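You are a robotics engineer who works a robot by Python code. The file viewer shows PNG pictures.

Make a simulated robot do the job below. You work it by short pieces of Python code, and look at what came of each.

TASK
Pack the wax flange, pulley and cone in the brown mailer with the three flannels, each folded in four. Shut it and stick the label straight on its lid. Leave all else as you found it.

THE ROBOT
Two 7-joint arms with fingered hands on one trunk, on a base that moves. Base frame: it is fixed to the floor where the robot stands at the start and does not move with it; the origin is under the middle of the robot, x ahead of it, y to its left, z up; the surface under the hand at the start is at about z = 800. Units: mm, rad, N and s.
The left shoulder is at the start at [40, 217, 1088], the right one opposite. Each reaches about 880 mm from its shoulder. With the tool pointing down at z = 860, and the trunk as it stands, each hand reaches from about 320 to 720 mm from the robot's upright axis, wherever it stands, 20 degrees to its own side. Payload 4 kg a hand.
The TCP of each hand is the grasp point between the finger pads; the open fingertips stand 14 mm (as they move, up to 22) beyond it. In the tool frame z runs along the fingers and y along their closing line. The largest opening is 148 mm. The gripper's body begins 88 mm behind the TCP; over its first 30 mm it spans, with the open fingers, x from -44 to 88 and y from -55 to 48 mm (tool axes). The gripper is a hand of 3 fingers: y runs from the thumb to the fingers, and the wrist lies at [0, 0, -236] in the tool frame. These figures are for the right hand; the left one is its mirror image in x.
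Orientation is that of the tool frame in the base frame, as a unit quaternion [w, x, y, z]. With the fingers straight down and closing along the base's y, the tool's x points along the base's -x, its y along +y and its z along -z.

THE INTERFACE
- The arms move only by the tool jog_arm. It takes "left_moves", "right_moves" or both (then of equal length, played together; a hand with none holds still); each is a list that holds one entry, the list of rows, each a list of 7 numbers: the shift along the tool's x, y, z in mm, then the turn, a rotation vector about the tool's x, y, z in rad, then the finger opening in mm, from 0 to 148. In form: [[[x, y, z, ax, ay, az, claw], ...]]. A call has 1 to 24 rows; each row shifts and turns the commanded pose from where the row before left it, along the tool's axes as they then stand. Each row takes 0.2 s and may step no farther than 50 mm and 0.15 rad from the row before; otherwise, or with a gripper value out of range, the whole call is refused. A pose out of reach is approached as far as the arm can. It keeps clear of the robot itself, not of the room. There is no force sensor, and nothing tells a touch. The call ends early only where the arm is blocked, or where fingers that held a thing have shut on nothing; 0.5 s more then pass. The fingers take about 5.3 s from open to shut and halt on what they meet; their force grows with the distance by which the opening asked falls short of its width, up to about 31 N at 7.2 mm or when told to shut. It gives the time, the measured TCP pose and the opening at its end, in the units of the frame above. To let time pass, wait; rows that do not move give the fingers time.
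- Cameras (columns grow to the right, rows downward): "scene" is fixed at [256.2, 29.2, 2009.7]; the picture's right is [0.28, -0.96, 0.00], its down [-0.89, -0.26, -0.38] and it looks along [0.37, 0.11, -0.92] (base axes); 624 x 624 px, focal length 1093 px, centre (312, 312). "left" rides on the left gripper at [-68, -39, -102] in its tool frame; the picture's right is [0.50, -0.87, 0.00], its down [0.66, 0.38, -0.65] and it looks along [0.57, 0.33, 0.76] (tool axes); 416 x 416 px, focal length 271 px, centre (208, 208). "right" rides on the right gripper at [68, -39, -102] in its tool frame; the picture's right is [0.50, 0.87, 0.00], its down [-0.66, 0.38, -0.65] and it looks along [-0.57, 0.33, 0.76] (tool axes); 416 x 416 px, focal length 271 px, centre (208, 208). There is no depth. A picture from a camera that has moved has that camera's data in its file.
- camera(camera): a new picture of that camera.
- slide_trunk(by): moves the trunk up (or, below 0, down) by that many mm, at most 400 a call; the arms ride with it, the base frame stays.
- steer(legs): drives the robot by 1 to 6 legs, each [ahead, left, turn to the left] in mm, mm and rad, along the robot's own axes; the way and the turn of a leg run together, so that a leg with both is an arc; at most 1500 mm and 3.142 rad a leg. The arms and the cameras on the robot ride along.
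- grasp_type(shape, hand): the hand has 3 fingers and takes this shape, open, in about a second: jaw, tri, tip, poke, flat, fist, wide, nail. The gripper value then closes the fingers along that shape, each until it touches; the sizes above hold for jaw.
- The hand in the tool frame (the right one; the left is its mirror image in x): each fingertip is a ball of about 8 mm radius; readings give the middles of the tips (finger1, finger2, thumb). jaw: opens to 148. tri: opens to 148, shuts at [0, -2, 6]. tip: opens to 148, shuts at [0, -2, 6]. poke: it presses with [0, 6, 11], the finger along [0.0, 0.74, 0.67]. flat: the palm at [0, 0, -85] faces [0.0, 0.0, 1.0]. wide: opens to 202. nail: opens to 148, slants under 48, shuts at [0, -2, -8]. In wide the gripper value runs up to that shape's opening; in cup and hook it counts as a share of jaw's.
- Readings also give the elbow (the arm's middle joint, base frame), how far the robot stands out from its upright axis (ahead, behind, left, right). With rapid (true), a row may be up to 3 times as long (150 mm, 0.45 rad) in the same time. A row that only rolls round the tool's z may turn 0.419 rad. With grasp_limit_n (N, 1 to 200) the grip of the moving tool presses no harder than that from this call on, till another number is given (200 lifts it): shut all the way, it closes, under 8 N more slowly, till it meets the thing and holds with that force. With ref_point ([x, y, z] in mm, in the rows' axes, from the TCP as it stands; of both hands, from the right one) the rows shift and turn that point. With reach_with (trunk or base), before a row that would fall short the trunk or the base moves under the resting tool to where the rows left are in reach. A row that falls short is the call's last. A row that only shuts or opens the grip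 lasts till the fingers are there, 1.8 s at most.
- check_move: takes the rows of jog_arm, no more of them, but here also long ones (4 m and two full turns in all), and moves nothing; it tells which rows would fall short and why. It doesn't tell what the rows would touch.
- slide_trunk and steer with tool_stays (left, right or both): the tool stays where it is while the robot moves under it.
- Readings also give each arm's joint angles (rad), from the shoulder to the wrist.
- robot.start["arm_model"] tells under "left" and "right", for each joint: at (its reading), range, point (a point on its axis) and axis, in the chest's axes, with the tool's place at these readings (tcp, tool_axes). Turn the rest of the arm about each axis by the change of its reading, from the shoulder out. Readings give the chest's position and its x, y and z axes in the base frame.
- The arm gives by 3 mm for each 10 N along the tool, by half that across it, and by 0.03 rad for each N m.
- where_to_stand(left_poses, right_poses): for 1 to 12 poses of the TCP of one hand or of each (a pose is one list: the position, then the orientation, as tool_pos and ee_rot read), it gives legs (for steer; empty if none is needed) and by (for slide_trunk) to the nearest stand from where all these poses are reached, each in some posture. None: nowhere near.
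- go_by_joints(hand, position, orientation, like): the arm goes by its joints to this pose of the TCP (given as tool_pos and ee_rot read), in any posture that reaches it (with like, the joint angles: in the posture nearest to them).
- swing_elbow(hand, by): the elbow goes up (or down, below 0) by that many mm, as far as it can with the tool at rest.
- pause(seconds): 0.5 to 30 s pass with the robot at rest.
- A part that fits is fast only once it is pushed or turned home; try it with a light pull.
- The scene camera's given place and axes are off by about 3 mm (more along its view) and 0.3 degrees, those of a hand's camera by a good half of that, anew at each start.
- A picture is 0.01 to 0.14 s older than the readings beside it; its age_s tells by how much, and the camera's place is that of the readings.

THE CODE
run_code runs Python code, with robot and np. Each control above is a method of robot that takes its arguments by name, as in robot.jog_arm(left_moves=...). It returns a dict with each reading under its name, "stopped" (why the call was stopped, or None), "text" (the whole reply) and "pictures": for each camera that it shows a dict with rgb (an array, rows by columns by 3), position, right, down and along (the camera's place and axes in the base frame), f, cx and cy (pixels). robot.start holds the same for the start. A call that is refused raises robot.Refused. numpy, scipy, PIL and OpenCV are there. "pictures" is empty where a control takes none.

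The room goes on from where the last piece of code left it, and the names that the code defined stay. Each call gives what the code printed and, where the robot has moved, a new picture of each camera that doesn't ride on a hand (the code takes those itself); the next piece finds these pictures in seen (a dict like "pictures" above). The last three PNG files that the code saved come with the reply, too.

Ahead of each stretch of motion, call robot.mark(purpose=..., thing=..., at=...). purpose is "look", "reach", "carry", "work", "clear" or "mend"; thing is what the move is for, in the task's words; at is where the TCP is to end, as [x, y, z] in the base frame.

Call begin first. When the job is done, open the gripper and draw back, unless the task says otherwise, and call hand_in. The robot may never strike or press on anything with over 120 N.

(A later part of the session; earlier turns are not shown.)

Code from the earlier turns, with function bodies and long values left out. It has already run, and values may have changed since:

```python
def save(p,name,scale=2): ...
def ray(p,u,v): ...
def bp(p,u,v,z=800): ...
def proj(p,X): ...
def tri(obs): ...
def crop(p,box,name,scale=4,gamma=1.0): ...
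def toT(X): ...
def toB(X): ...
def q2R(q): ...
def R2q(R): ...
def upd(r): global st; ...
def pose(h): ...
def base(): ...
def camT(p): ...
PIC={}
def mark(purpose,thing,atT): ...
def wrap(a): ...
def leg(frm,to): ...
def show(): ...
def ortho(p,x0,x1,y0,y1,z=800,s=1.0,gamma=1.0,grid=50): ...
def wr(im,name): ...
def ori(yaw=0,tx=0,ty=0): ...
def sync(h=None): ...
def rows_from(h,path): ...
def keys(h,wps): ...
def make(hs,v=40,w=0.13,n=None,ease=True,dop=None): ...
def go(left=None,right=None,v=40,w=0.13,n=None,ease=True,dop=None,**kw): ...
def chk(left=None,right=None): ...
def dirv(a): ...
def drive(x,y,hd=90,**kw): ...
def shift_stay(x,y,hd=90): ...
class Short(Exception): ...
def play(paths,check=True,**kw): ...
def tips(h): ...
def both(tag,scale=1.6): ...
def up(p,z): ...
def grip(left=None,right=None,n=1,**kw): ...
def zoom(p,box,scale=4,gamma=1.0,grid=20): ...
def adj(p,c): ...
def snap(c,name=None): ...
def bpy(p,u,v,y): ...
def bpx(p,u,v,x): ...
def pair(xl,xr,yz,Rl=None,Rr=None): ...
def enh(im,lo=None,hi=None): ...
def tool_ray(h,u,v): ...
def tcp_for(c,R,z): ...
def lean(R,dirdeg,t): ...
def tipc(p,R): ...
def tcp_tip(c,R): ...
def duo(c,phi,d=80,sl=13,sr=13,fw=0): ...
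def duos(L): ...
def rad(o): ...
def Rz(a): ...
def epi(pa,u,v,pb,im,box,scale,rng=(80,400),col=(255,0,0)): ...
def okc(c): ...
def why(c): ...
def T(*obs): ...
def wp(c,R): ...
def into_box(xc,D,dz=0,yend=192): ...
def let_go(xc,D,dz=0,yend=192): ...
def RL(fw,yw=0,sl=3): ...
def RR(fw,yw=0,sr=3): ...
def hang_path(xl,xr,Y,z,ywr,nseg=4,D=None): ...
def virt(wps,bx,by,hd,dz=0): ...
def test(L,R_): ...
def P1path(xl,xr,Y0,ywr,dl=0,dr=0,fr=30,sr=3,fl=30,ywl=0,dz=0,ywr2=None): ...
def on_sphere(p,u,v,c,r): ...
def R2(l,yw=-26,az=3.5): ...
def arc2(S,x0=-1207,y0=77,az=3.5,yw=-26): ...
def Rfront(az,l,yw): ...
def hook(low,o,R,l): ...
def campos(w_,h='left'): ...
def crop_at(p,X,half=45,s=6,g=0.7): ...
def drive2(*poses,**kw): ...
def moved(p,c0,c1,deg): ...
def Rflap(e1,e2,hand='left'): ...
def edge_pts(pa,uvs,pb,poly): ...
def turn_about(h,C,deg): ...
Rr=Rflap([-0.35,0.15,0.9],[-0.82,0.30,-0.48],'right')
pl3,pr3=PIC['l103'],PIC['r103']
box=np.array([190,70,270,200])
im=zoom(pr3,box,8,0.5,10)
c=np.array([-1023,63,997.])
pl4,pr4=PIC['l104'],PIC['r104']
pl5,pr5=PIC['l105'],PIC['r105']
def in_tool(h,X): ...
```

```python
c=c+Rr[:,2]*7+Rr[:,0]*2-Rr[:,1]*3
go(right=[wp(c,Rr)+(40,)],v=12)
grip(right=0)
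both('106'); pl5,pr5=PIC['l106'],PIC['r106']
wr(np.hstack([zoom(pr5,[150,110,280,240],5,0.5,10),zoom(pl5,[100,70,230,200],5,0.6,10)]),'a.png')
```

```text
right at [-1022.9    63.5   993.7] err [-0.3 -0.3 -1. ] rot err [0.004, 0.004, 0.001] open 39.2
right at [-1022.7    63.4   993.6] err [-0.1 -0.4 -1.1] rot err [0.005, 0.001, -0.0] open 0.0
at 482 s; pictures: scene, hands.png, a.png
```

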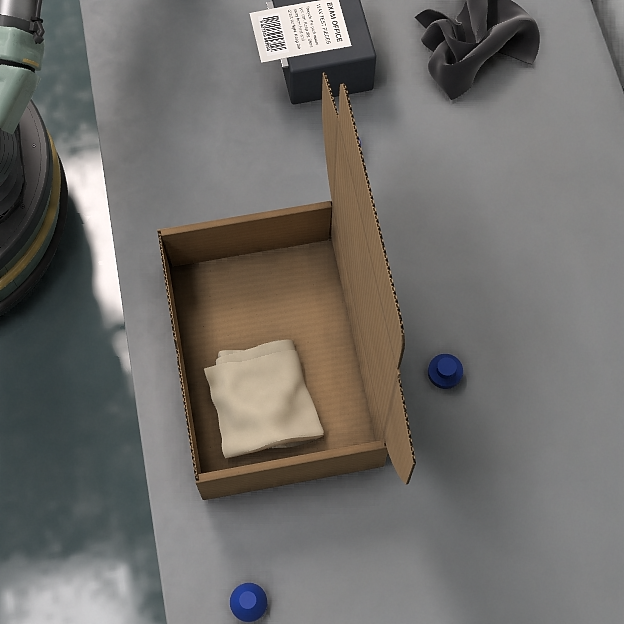

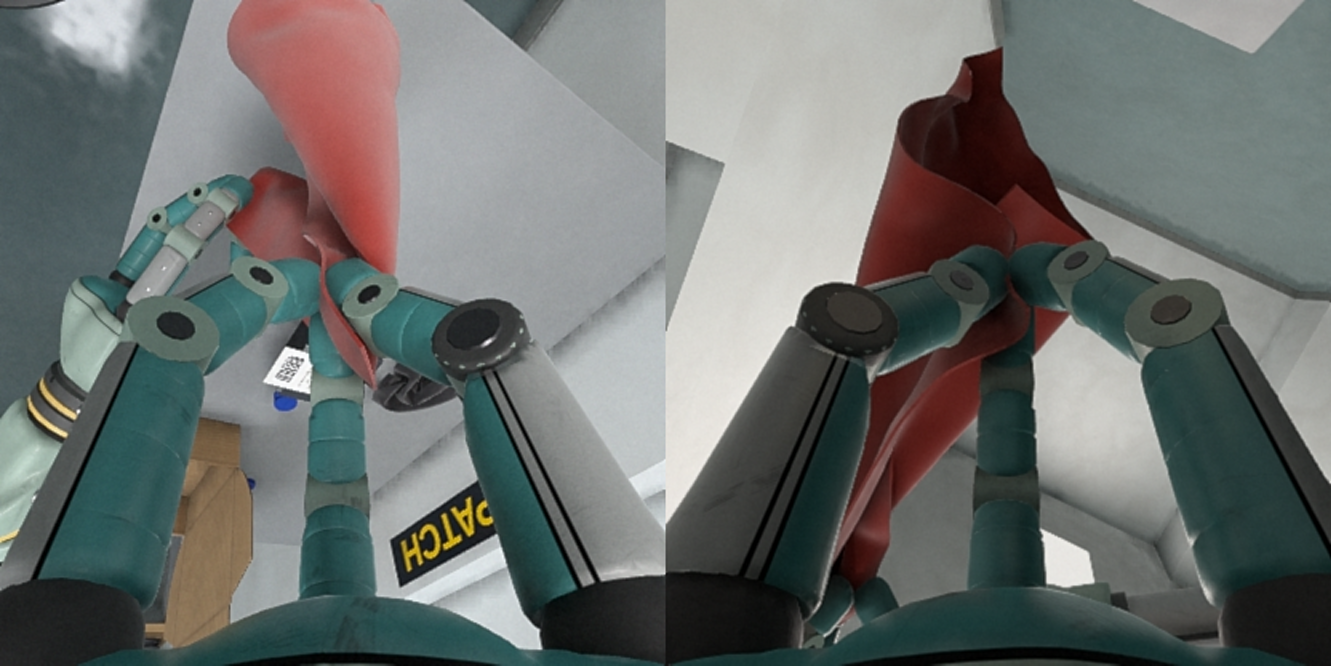

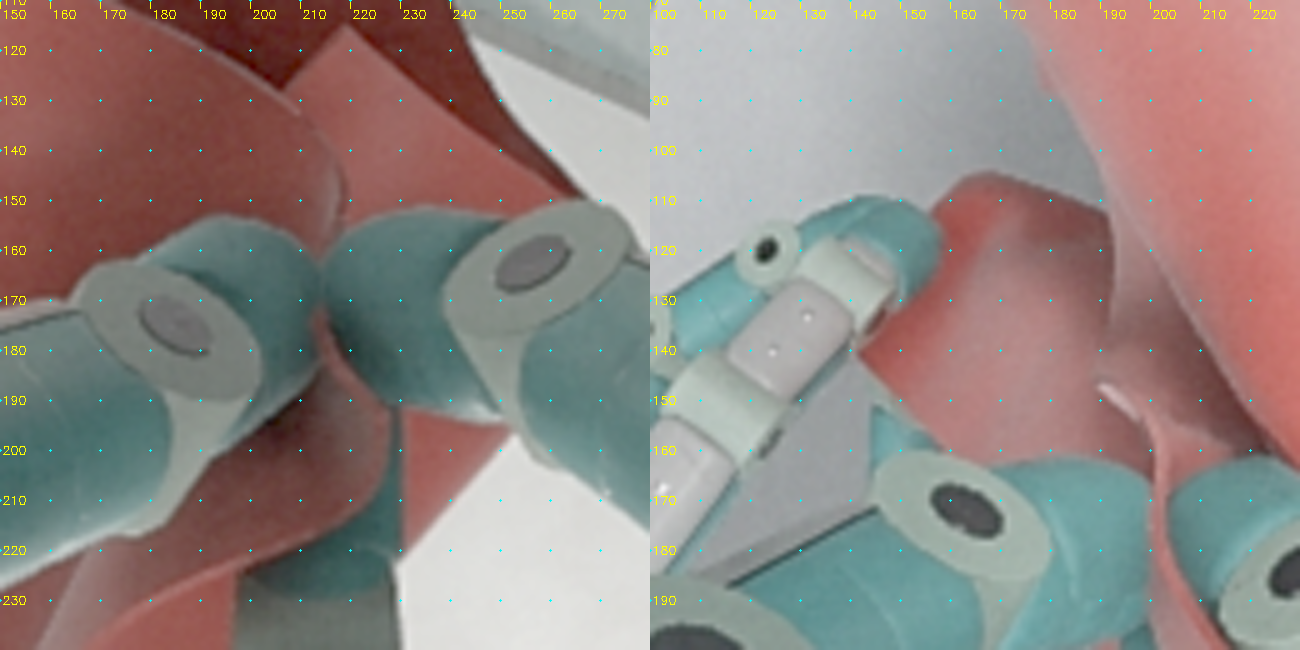

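```python
mark('carry','red flannel',[-1110,45,1070])
L,R_=hang_path(-1213,-1008,45,1070,0)
go(left=L,right=R_,v=30)
show(); both('107'); pl,pr=PIC['l107'],PIC['r107']
```

```text
left at [-1213.5    42.3  1075.7] err [-0.2 -0.7 -0.3] rot err [-0.002, 0.001, -0.0] open 0.0
right at [-1007.7    42.1  1075.3] err [ 0.  -0.9 -0.7] rot err [-0.0, 0.005, 0.002] open 0.0
t 486.1 base [-1068.  -427.] 90.5 chest z 1086.6
left [-1213.5    42.3  1075.7] y [-0. -1.  0.] z [ 0.05 -0.   -1.  ] open 0.0 jaw q [1.979, 0.564, -1.443, 1.646, 2.822, -2.309, -1.129] elb [-1453.   -94.  1220.]
right [-1007.7    42.1  1075.3] y [ 0. -1.  0.] z [-0.06 -0.   -1.  ] open 0.0 jaw q [2.035, 0.374, -1.529, 1.574, -1.848, 2.124, 0.531] elb [-745.  -73. 1246.]
at 487 s; pictures: scene, hands.png
```

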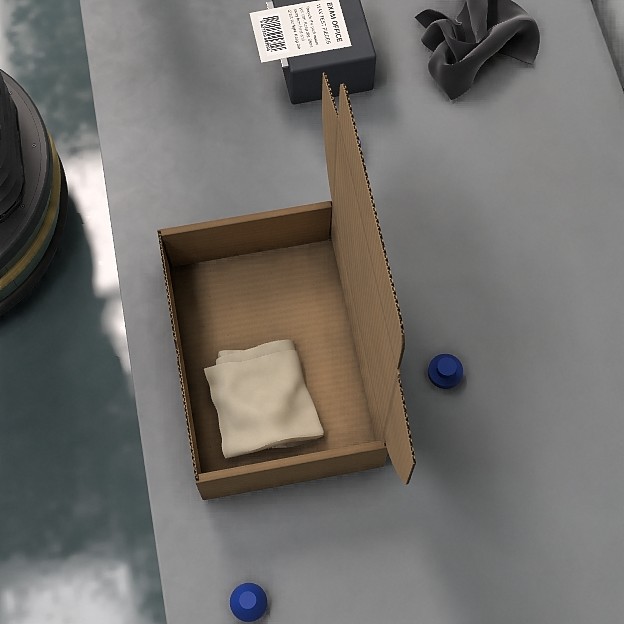

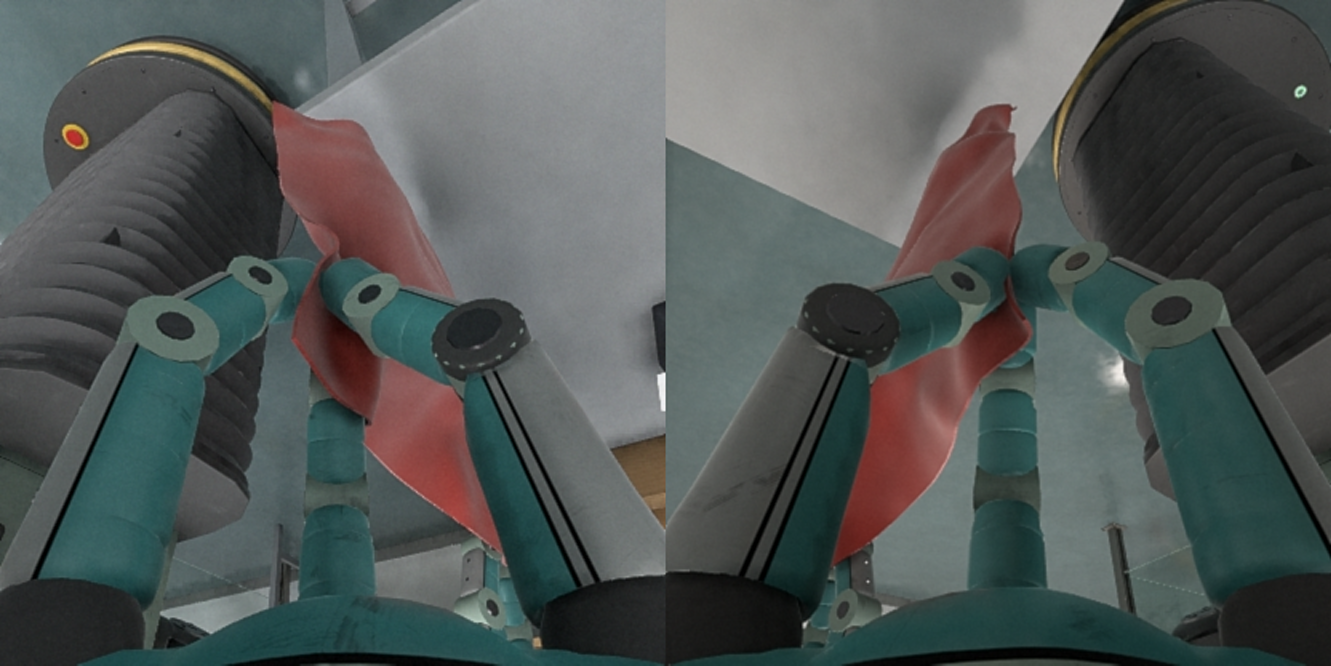

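```python
both('108'); pl,pr=PIC['l108'],PIC['r108']
wr(np.hstack([zoom(pl,[150,50,350,380],3,0.6,20),zoom(pr,[80,50,280,380],3,0.6,20)]),'a.png')
cl,cr=tipc(*pose('left')),tipc(*pose('right'))
print(on_sphere(pl,170,63,cl,226),on_sphere(pr,218,66,cr,226))
```

```text
[-1226.94     5.78   847.43] [-1016.05    32.37   843.76]
at 487 s; pictures: hands.png, a.png
```

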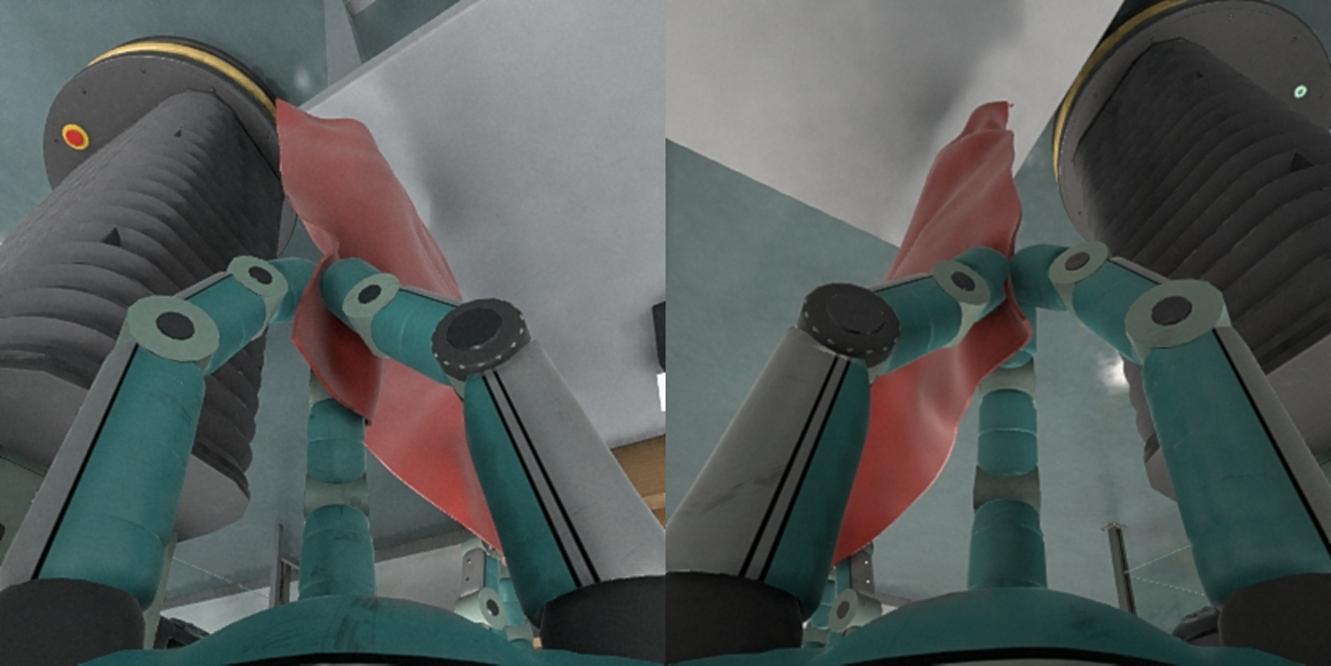

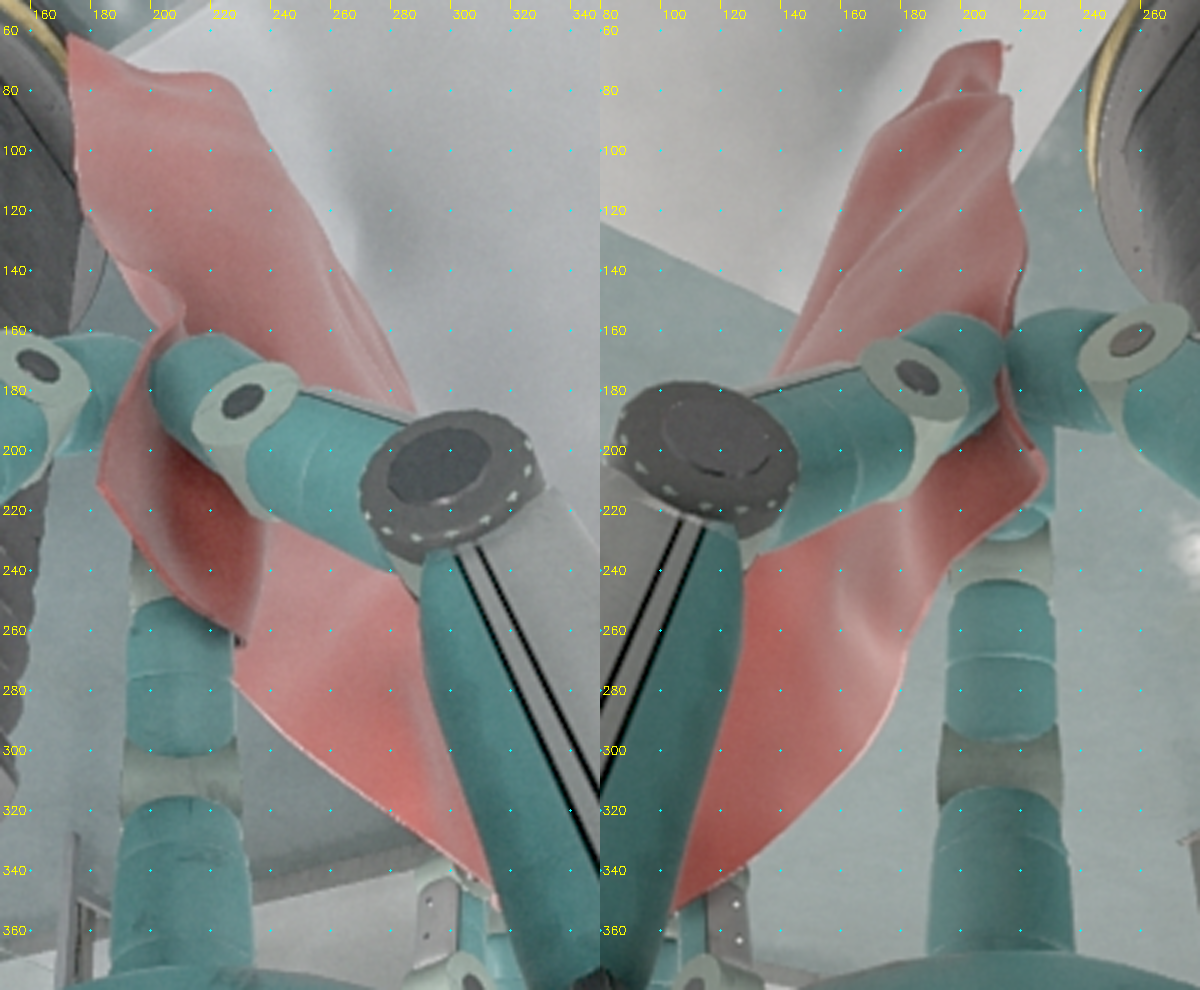

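```python
mark('work','red flannel',[-1105,205,903])
S=[(48,1035,0),(70,1002,0),(128,960,0.1),(205,902,0.2)]
go(left=[wp([-1212,y,z],RL(30*f)) for y,z,f in S],right=[wp([-996,y,z],RR(30*f)) for y,z,f in S],v=22)
both('109')
pl,pr=PIC['l109'],PIC['r109']
wr(np.hstack([ortho(pl,-1280,-940,-20,260,802,2),ortho(pr,-1280,-940,-20,260,802,2)]),'a.png')
```

```text
left at [-1212.3   201.7   907.6] err [ 0.1 -0.7 -0.1] rot err [-0.002, -0.001, 0.001] open 0.0
right at [-995.8  202.3  907.2] err [-0.1 -0.1 -0.5] rot err [0.001, 0.0, 0.004] open 0.0
at 490 s; pictures: scene, hands.png, a.png
```

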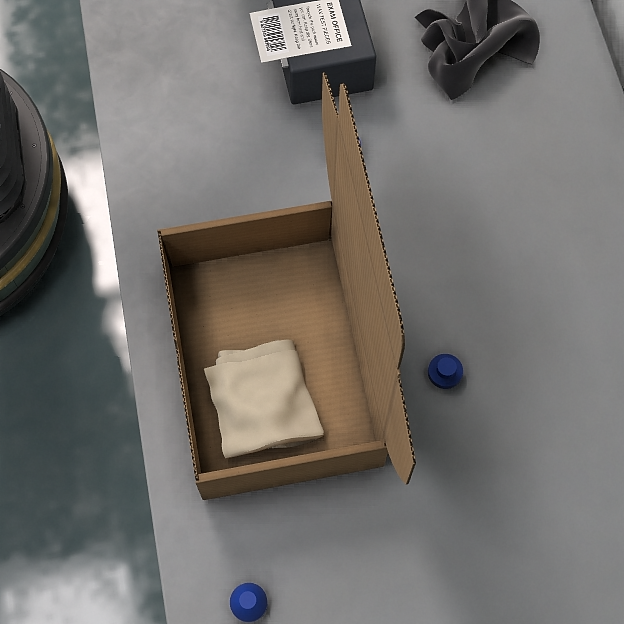

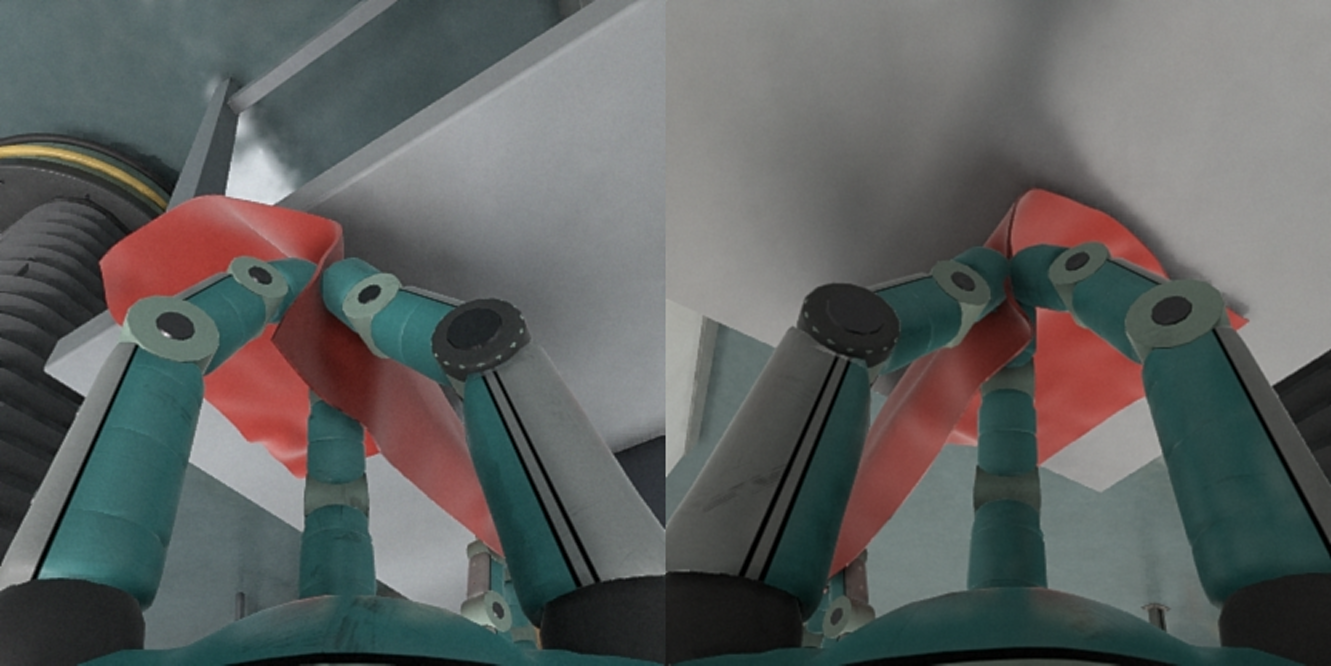

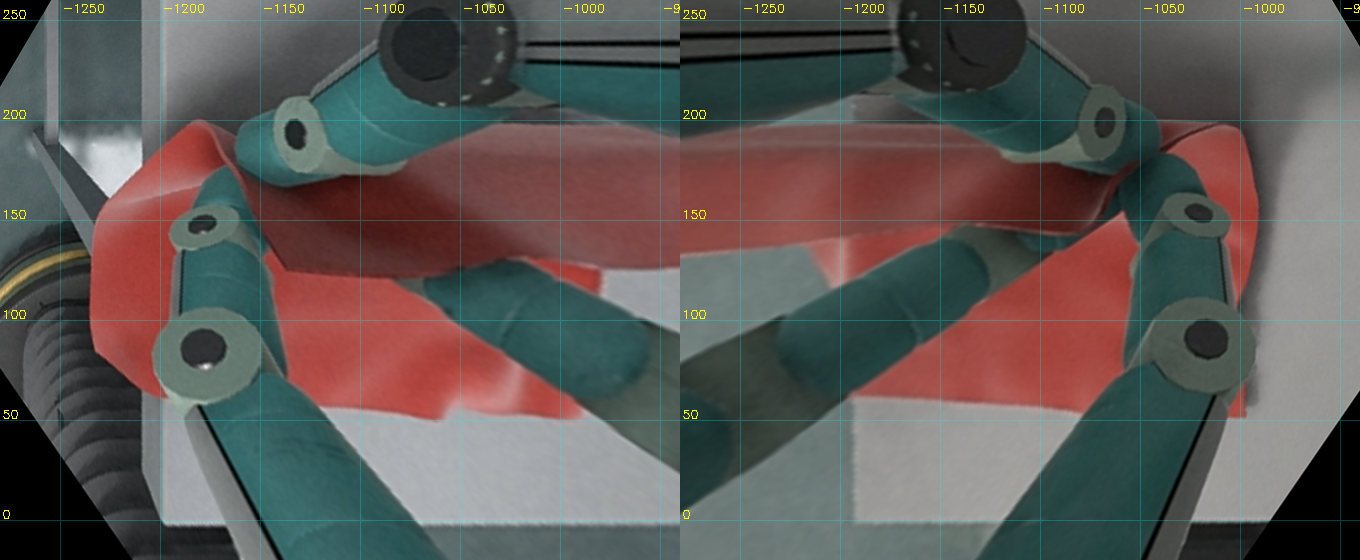

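```python
mark('work','red flannel',[-1110,88,828])
S=[(80,900,.3),(38,886,.55),(10,855,.8),(0,828,1)]
go(left=[wp([-1216,96+y,z],RL(28*f,-3)) for y,z,f in S],right=[wp([-1003,83+y,z],RR(28*f,-3)) for y,z,f in S],v=18)
both('110')
pl,pr=PIC['l110'],PIC['r110']
wr(np.hstack([ortho(pl,-1280,-940,-20,260,804,2),ortho(pr,-1280,-940,-20,260,804,2)]),'a.png')
```

```text
left at [-1216.4    91.1   832.5] err [ 0.1 -0.3  0.2] rot err [0.002, -0.0, 0.002] open 0.0
right at [-1002.     78.6   831.2] err [ 0.8  0.1 -1.2] rot err [-0.003, 0.002, 0.002] open 0.0
at 493 s; pictures: scene, hands.png, a.png
```

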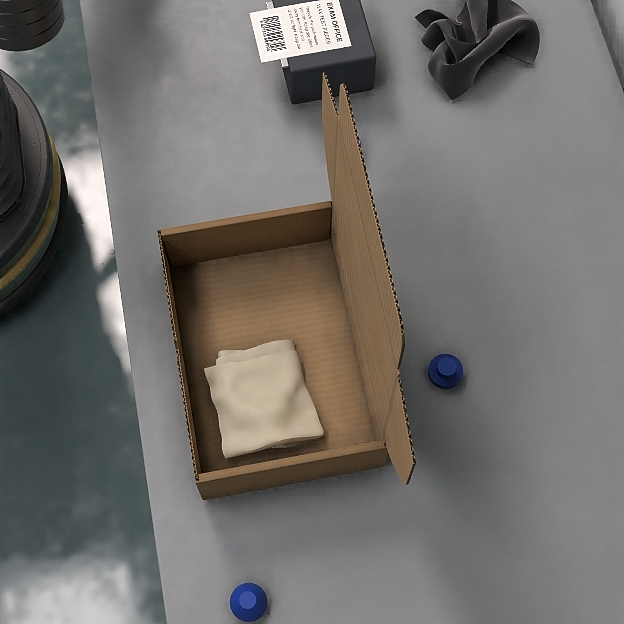

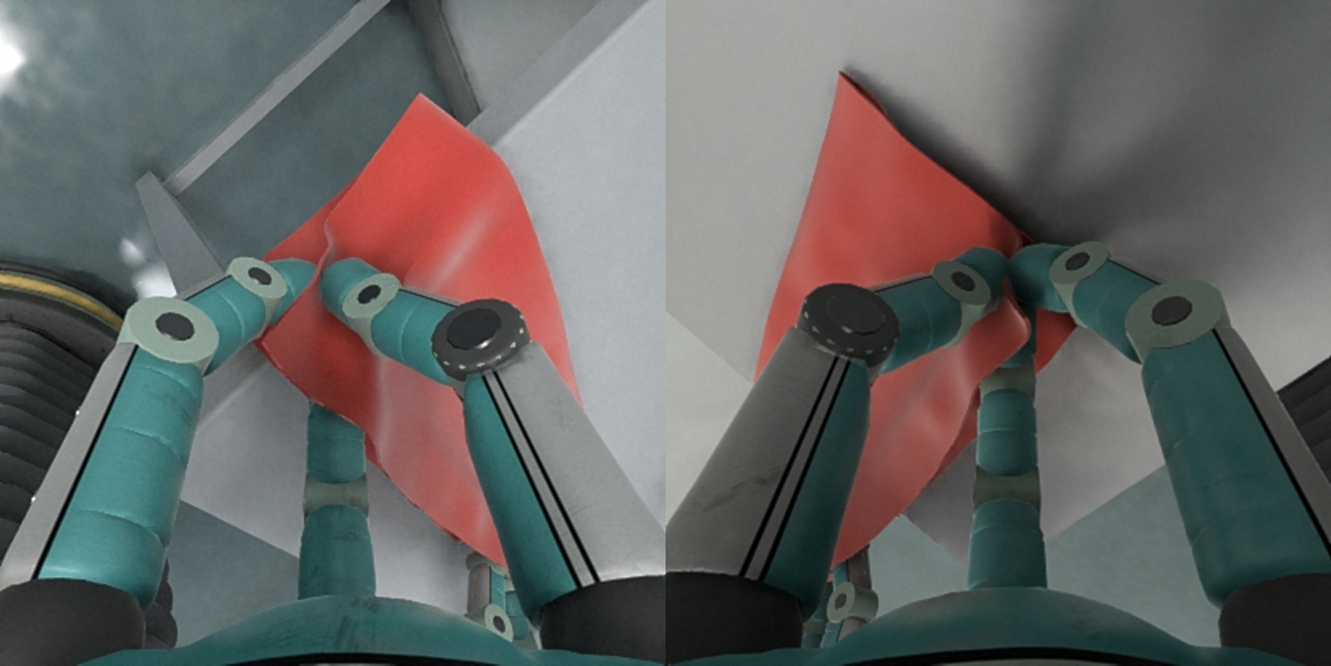

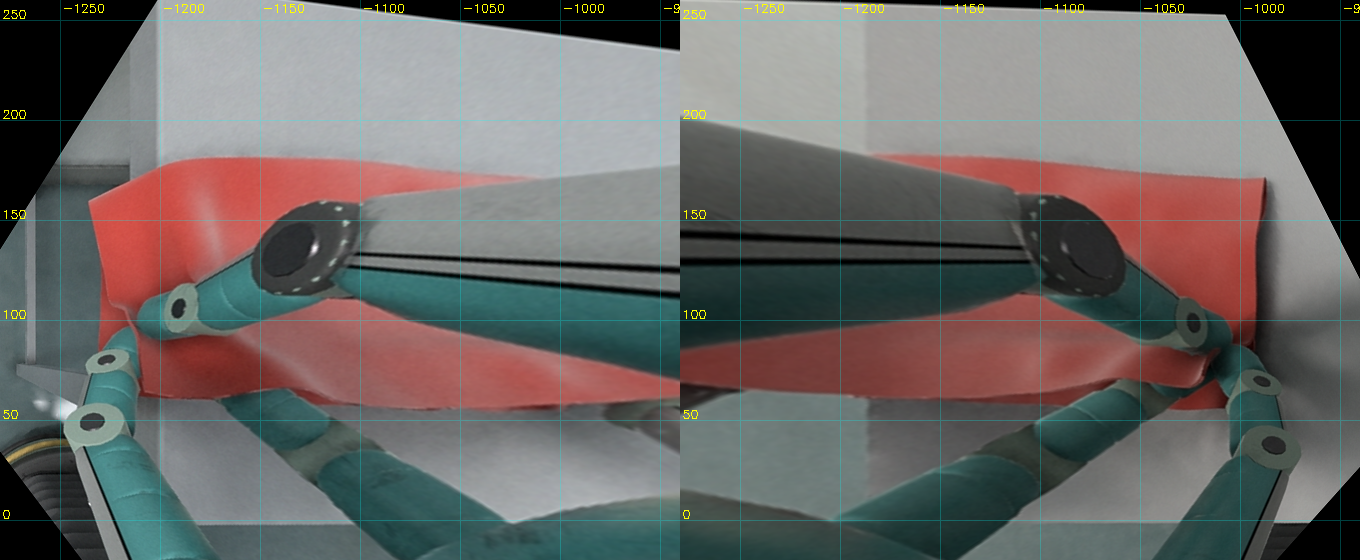

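```python
mark('work','red flannel',[-1110,90,816])
go(left=[wp([-1216,100,816],RL(30,-3))],right=[wp([-1003,83,816],RR(30,-3))],v=12)
mark('clear','red flannel',[-1110,70,900])
grip(26,26)
go(left=[wp([-1218,92,821],RL(16,-3))+(54,),wp([-1225,74,846],RL(8,-3,8))+(62,),wp([-1255,95,890],lean(ori(-15),0,28))+(60,)],
   right=[wp([-1001,75,821],RR(16,-3))+(54,),wp([-996,59,846],RR(8,-10))+(62,),wp([-1000,90,895],RR(0,-40,8))+(70,)],v=16)
both('111')
pl,pr=PIC['l111'],PIC['r111']
wr(np.hstack([ortho(pl,-1280,-940,-20,260,804,2),ortho(pr,-1280,-940,-20,260,804,2)]),'a.png')
```

```text
left at [-1216.8    94.4   820.2] err [-0.3 -0.8  0. ] rot err [0.002, 0.001, 0.003] open 0.0
right at [-1002.4    77.8   820.3] err [ 0.4 -0.5  0.1] rot err [0.004, 0.001, 0.001] open 0.0
left at [-1216.5    94.4   820.4] err [-0.  -0.9  0.2] rot err [0.004, 0.0, 0.003] open 27.8
right at [-1002.4    77.8   820.1] err [ 0.4 -0.5 -0.1] rot err [0.004, -0.001, 0.002] open 28.0
left at [-1258.5    92.7   895.2] err [-0.2 -0.4  0.1] rot err [0.003, -0.002, 0.003] open 62.0
right at [-1000.1    88.    900.4] err [ 0.4 -0.4 -0.7] rot err [-0.0, -0.002, 0.001] open 69.2
at 498 s; pictures: scene, hands.png, a.png
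```

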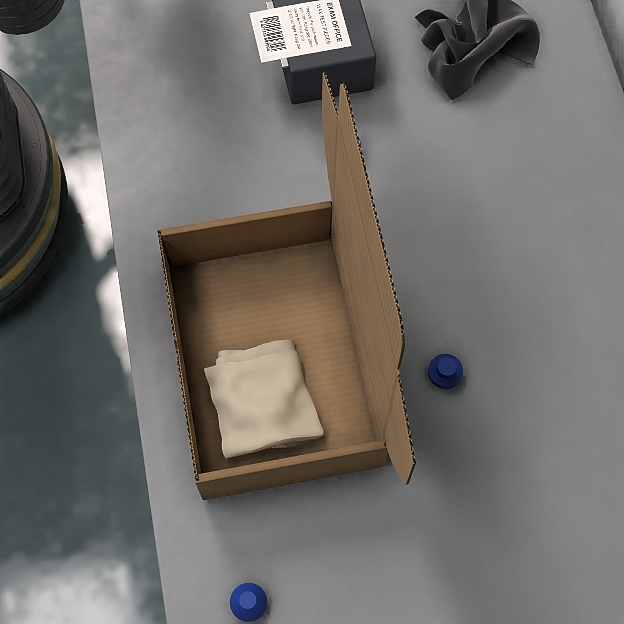

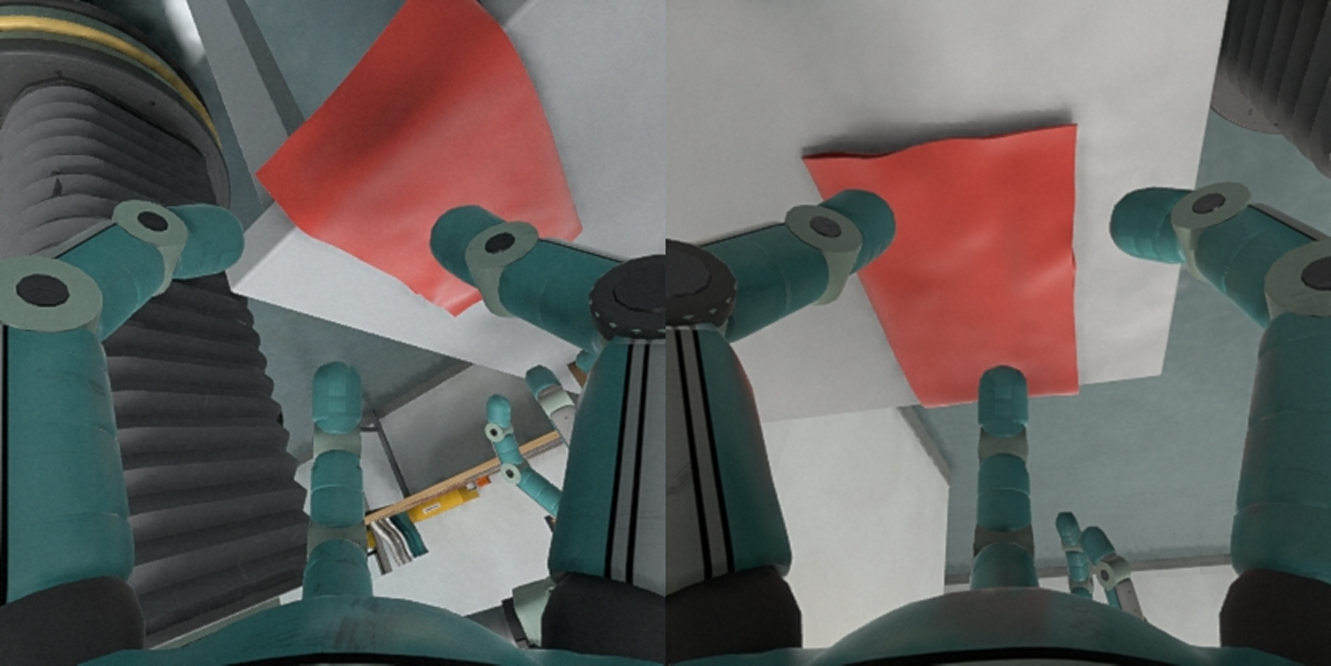

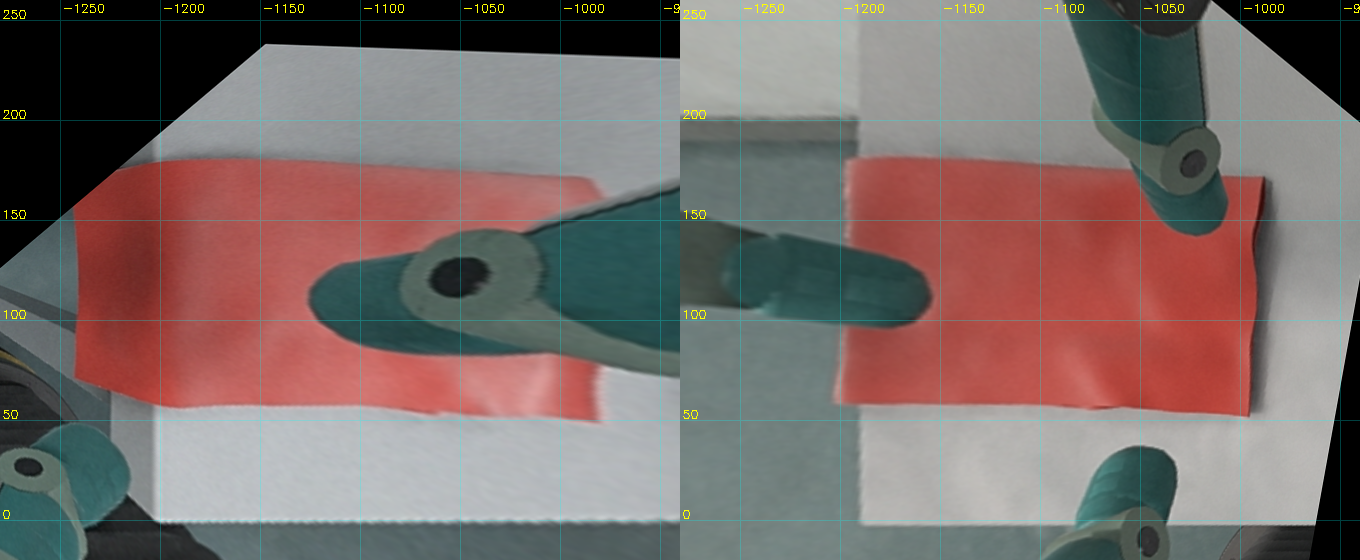

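```python
R1=Rz(-2)@lean(ori(-28),0,76)
mark('reach','red flannel',[-1210,118,805])
Wl=[wp([-1285,112,845],Rz(-1)@lean(ori(-24),0,54))+(70,),wp([-1275,120,795],R1)+(84,)]
Wr=[wp([-930,70,935],ori(-45,-8,0))+(64,),wp([-850,50,950],ori(-50,-14,0))+(60,)]
print(test(Wl+[hook([-1206,118,750],84,R1,76),hook([-1211,118,788],30,R1,76)]+arc2([(-1202,835,62),(-1172,880,36),(-1128,905,12),(-1085,906,-4),(-1044,892,-15),(-1013,860,-25),(-1008,818,-30)],y0=118,az=-2,yw=-28),None))
go(left=Wl,right=Wr,v=24)
show(); both('112'); pl=PIC['l112']
wr(zoom(pl,[130,10,330,240],4.5,0.7,10),'a.png')
```

```text
(False, [('left ', 'row 9, 10, 11 (row 9: the arm would meet the other arm; short by 42.0 ')])
left at [-1280.4   118.1   795.3] err [ 0.7 -0.3 -0.2] rot err [0.001, 0.001, 0.001] open 83.0
right at [-848.8   48.9  955.1] err [ 1.2  0.2 -1.1] rot err [0.004, 0.004, 0.004] open 58.6
t 500.3 base [-1068.  -427.] 90.5 chest z 1086.7
left [-1280.4   118.1   795.3] y [-0.14 -0.88 -0.46] z [ 0.97 -0.03 -0.24] open 83.0 jaw q [0.738, 0.511, -0.255, 0.908, 2.635, -2.169, -2.875] elb [-1456.  -152.   869.]
right [-848.8   48.9  955.1] y [-0.74 -0.65  0.19] z [-0.25  0.   -0.97] open 58.6 jaw q [1.663, 0.888, -1.377, 1.836, -1.948, 1.953, 1.223] elb [-585. -133. 1117.]
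at 500 s; pictures: scene, hands.png, a.png
```

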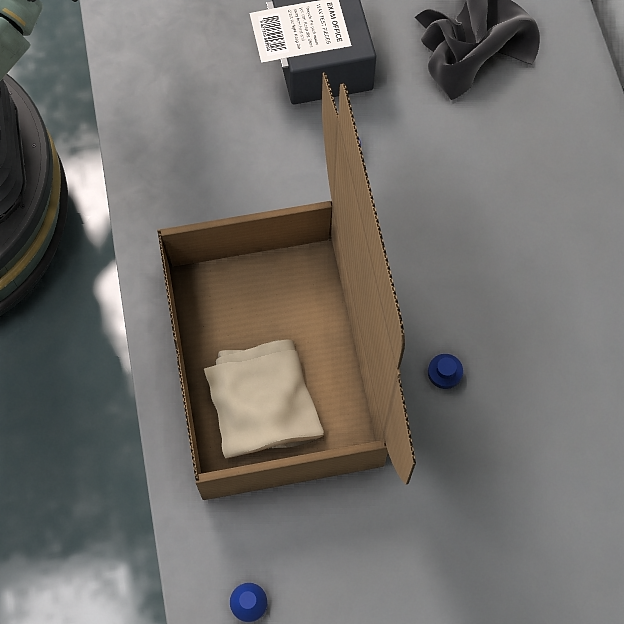

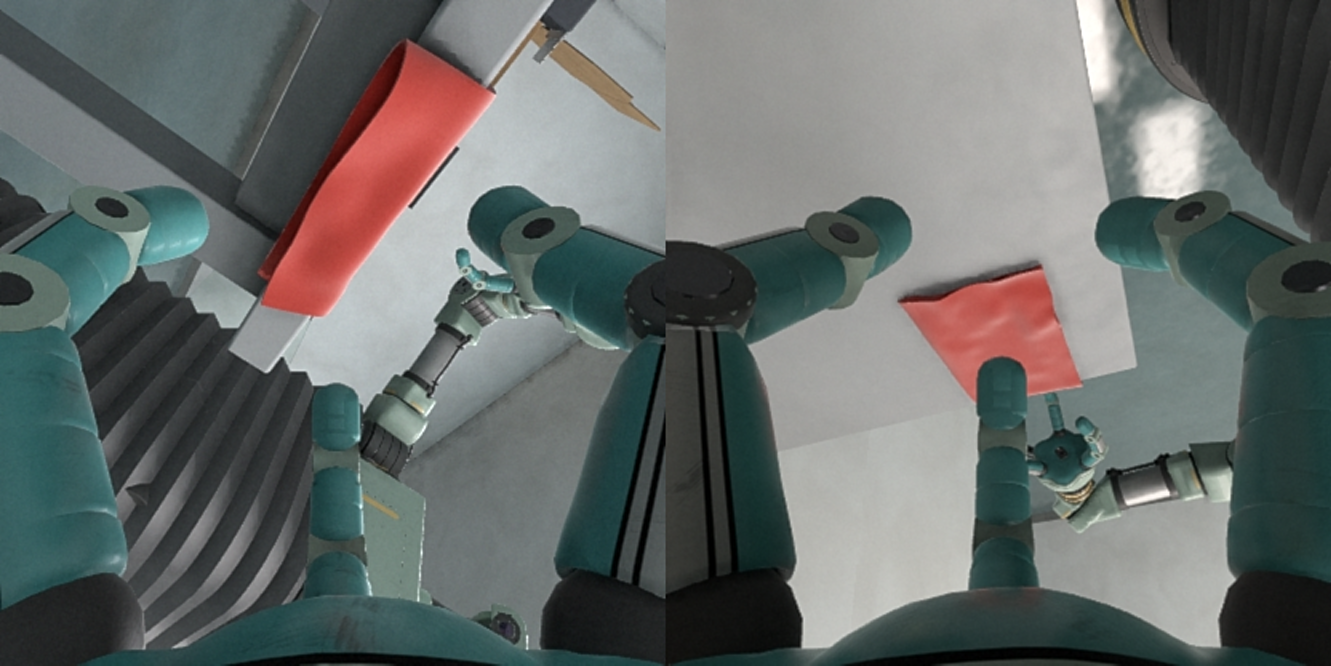

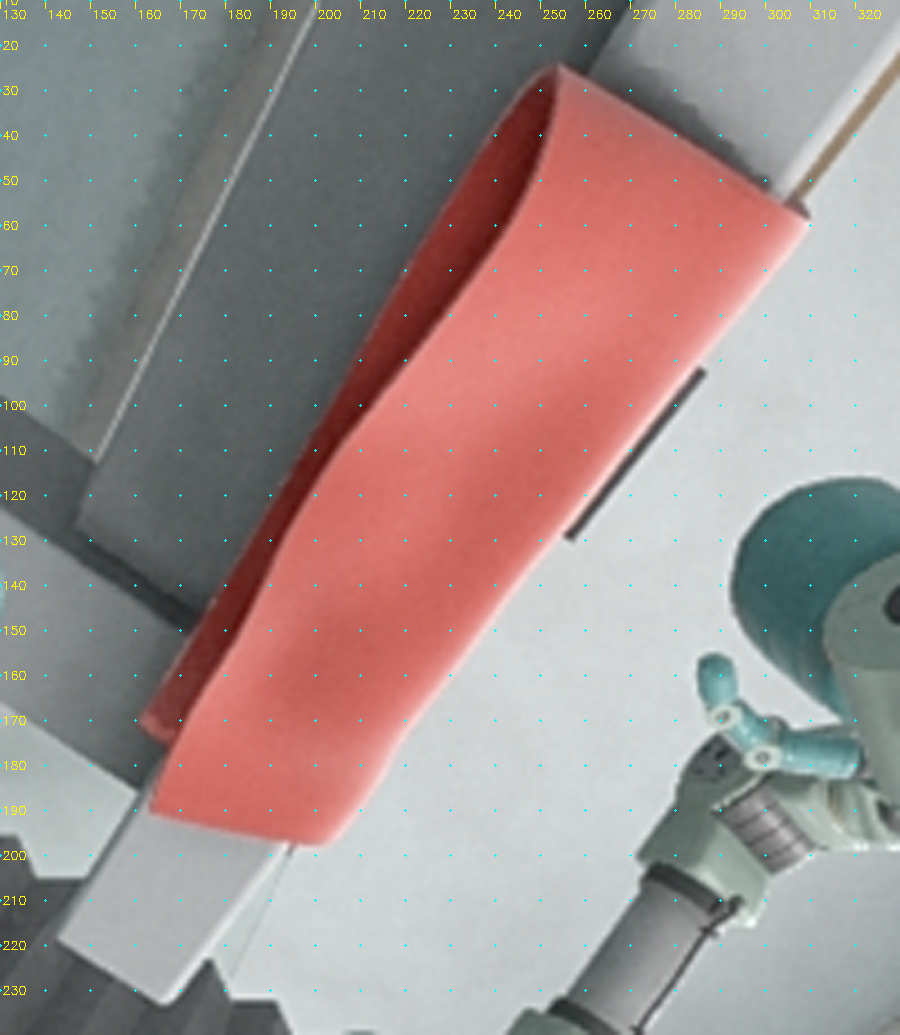

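```python
T((PIC['l111'],160,110),(pl,163,190))
for uv in [(200,105),(205,108),(161,170),(254,25),(143,218),(167,233)]: print(uv,[np.round(bpx(pl,*uv,x)).tolist() for x in (-1200,-1212,-1224)])
W=[hook([-1240,118,749],84,R1,76),hook([-1204,118,750],84,R1,76),hook([-1210,118,766],70,R1,76),hook([-1211,118,786],34,R1,76)]
go(left=W,v=13,dop=9)
both('113'); print(tips('left'))
```

```text
[-1221.    57.   775.] err 0.2 from left 88
(200, 105) [[-1200.0, 120.0, 764.0], [-1212.0, 124.0, 765.0], [-1224.0, 129.0, 766.0]]
(205, 108) [[-1200.0, 120.0, 768.0], [-1212.0, 125.0, 769.0], [-1224.0, 129.0, 769.0]]
(161, 170) [[-1200.0, 56.0, 764.0], [-1212.0, 65.0, 765.0], [-1224.0, 73.0, 766.0]]
(254, 25) [[-1200.0, 176.0, 767.0], [-1212.0, 177.0, 768.0], [-1224.0, 177.0, 769.0]]
(143, 218) [[-1200.0, -2.0, 772.0], [-1212.0, 11.0, 773.0], [-1224.0, 23.0, 773.0]]
(167, 233) [[-1200.0, -1.0, 799.0], [-1212.0, 11.0, 798.0], [-1224.0, 23.0, 797.0]]
left at [-1210.1   116.3   809.8] err [ 1.2  0.1 -0. ] rot err [-0.0, 0.004, 0.001] open 35.2
[[-1211.38   114.95   785.15]
 [-1202.27    95.32   821.26]
 [-1201.43   138.53   819.53]]
at 505 s; pictures: scene, hands.png
```

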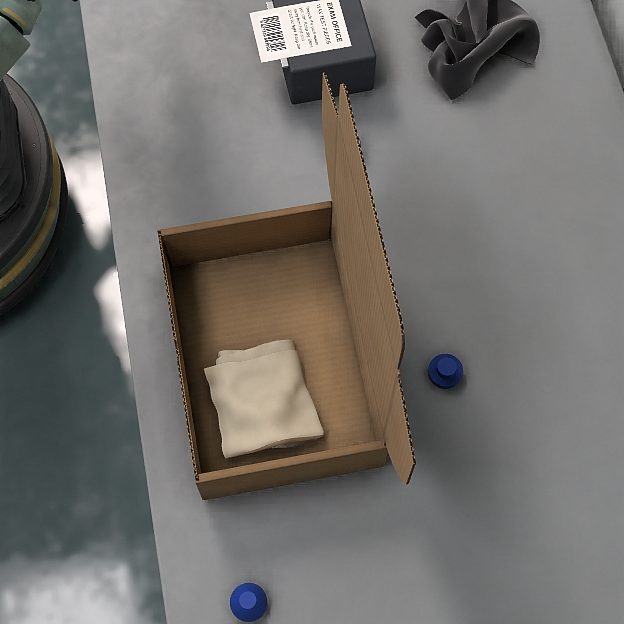

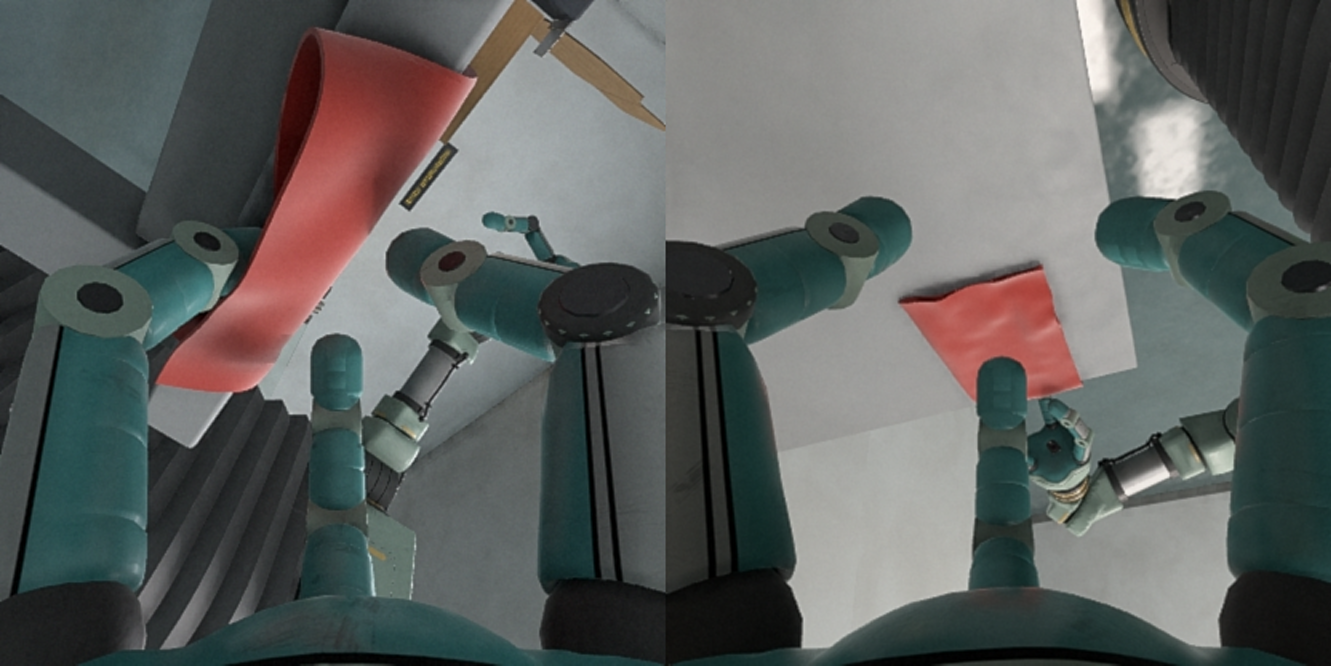

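```python
go(left=[wp([-1218,118,808],R1)+(30,)],v=10)
grip(left=0)
both('114'); print(tips('left'))
```

```text
left at [-1223.7   116.2   809. ] err [ 0.4 -0.2  0.5] rot err [0.0, 0.002, 0.003] open 29.8
left at [-1223.6   116.4   808.5] err [ 0.5 -0.1 -0. ] rot err [-0.0, 0.004, 0.001] open 0.0
[[-1217.03   112.91   796.61]
 [-1215.63   110.74   811.79]
 [-1214.99   121.89   808.73]]
at 508 s; pictures: scene, hands.png
```

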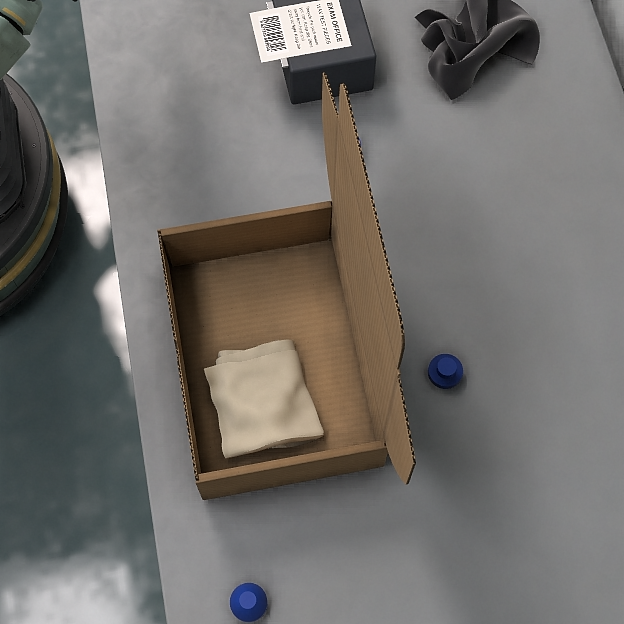

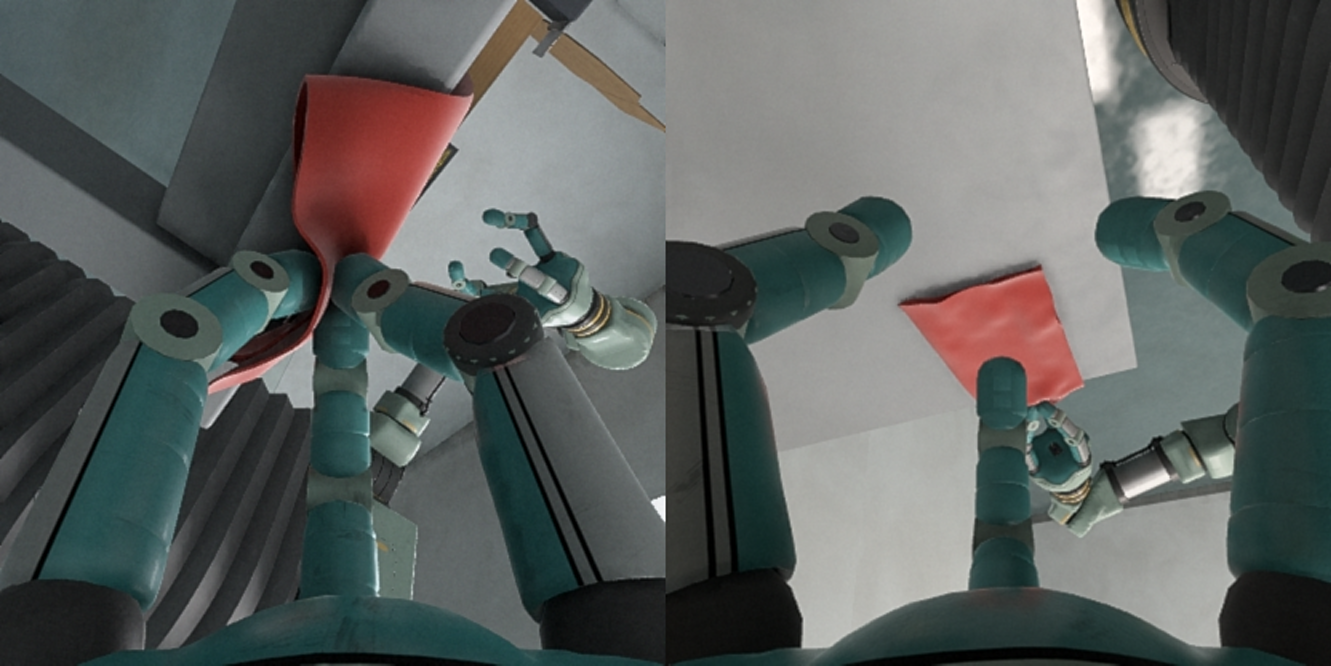

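```python
S=[(-1212,835,62),(-1182,880,36),(-1138,903,12),(-1097,903,-4),(-1058,889,-15),(-1030,858,-25),(-1020,830,-30)]
Wl=arc2(S,x0=-1218,y0=118,az=-2,yw=-28)
Wr=[wp([-850+110*min(1,(i+1)/4),50-30*min(1,(i+1)/4),950],ori(-50,-14,0))+(60,) for i in range(7)]
mark('work','red flannel',[-1020,111,830])
go(left=Wl,right=Wr,v=20)
show(); both('115')
pl,pr=PIC['l115'],PIC['r115']
wr(np.hstack([ortho(pl,-1200,-900,-20,260,806,2),ortho(pr,-1200,-900,-20,260,806,2)]),'a.png')
```

```text
left at [-1017.1   109.3   835.7] err [0.7 0.  0. ] rot err [0.001, -0.0, -0.005] open 0.0
right at [-739.    18.6  955. ] err [ 1.  -0.1 -1.2] rot err [0.003, 0.003, 0.002] open 58.6
t 513.7 base [-1068.  -427.] 90.5 chest z 1089.7
left [-1017.1   109.3   835.7] y [-0.44 -0.87  0.23] z [-0.5   0.02 -0.87] open 0.0 jaw q [1.496, -0.342, -1.621, 0.75, 2.283, -2.541, -1.609] elb [-1133.   -55.  1064.]
right [-739.    18.6  955. ] y [-0.74 -0.64  0.19] z [-0.24  0.   -0.97] open 58.6 jaw q [1.695, 1.148, -1.417, 1.845, -1.939, 2.014, 0.949] elb [-528. -209. 1117.]
at 514 s; pictures: scene, hands.png, a.png
```

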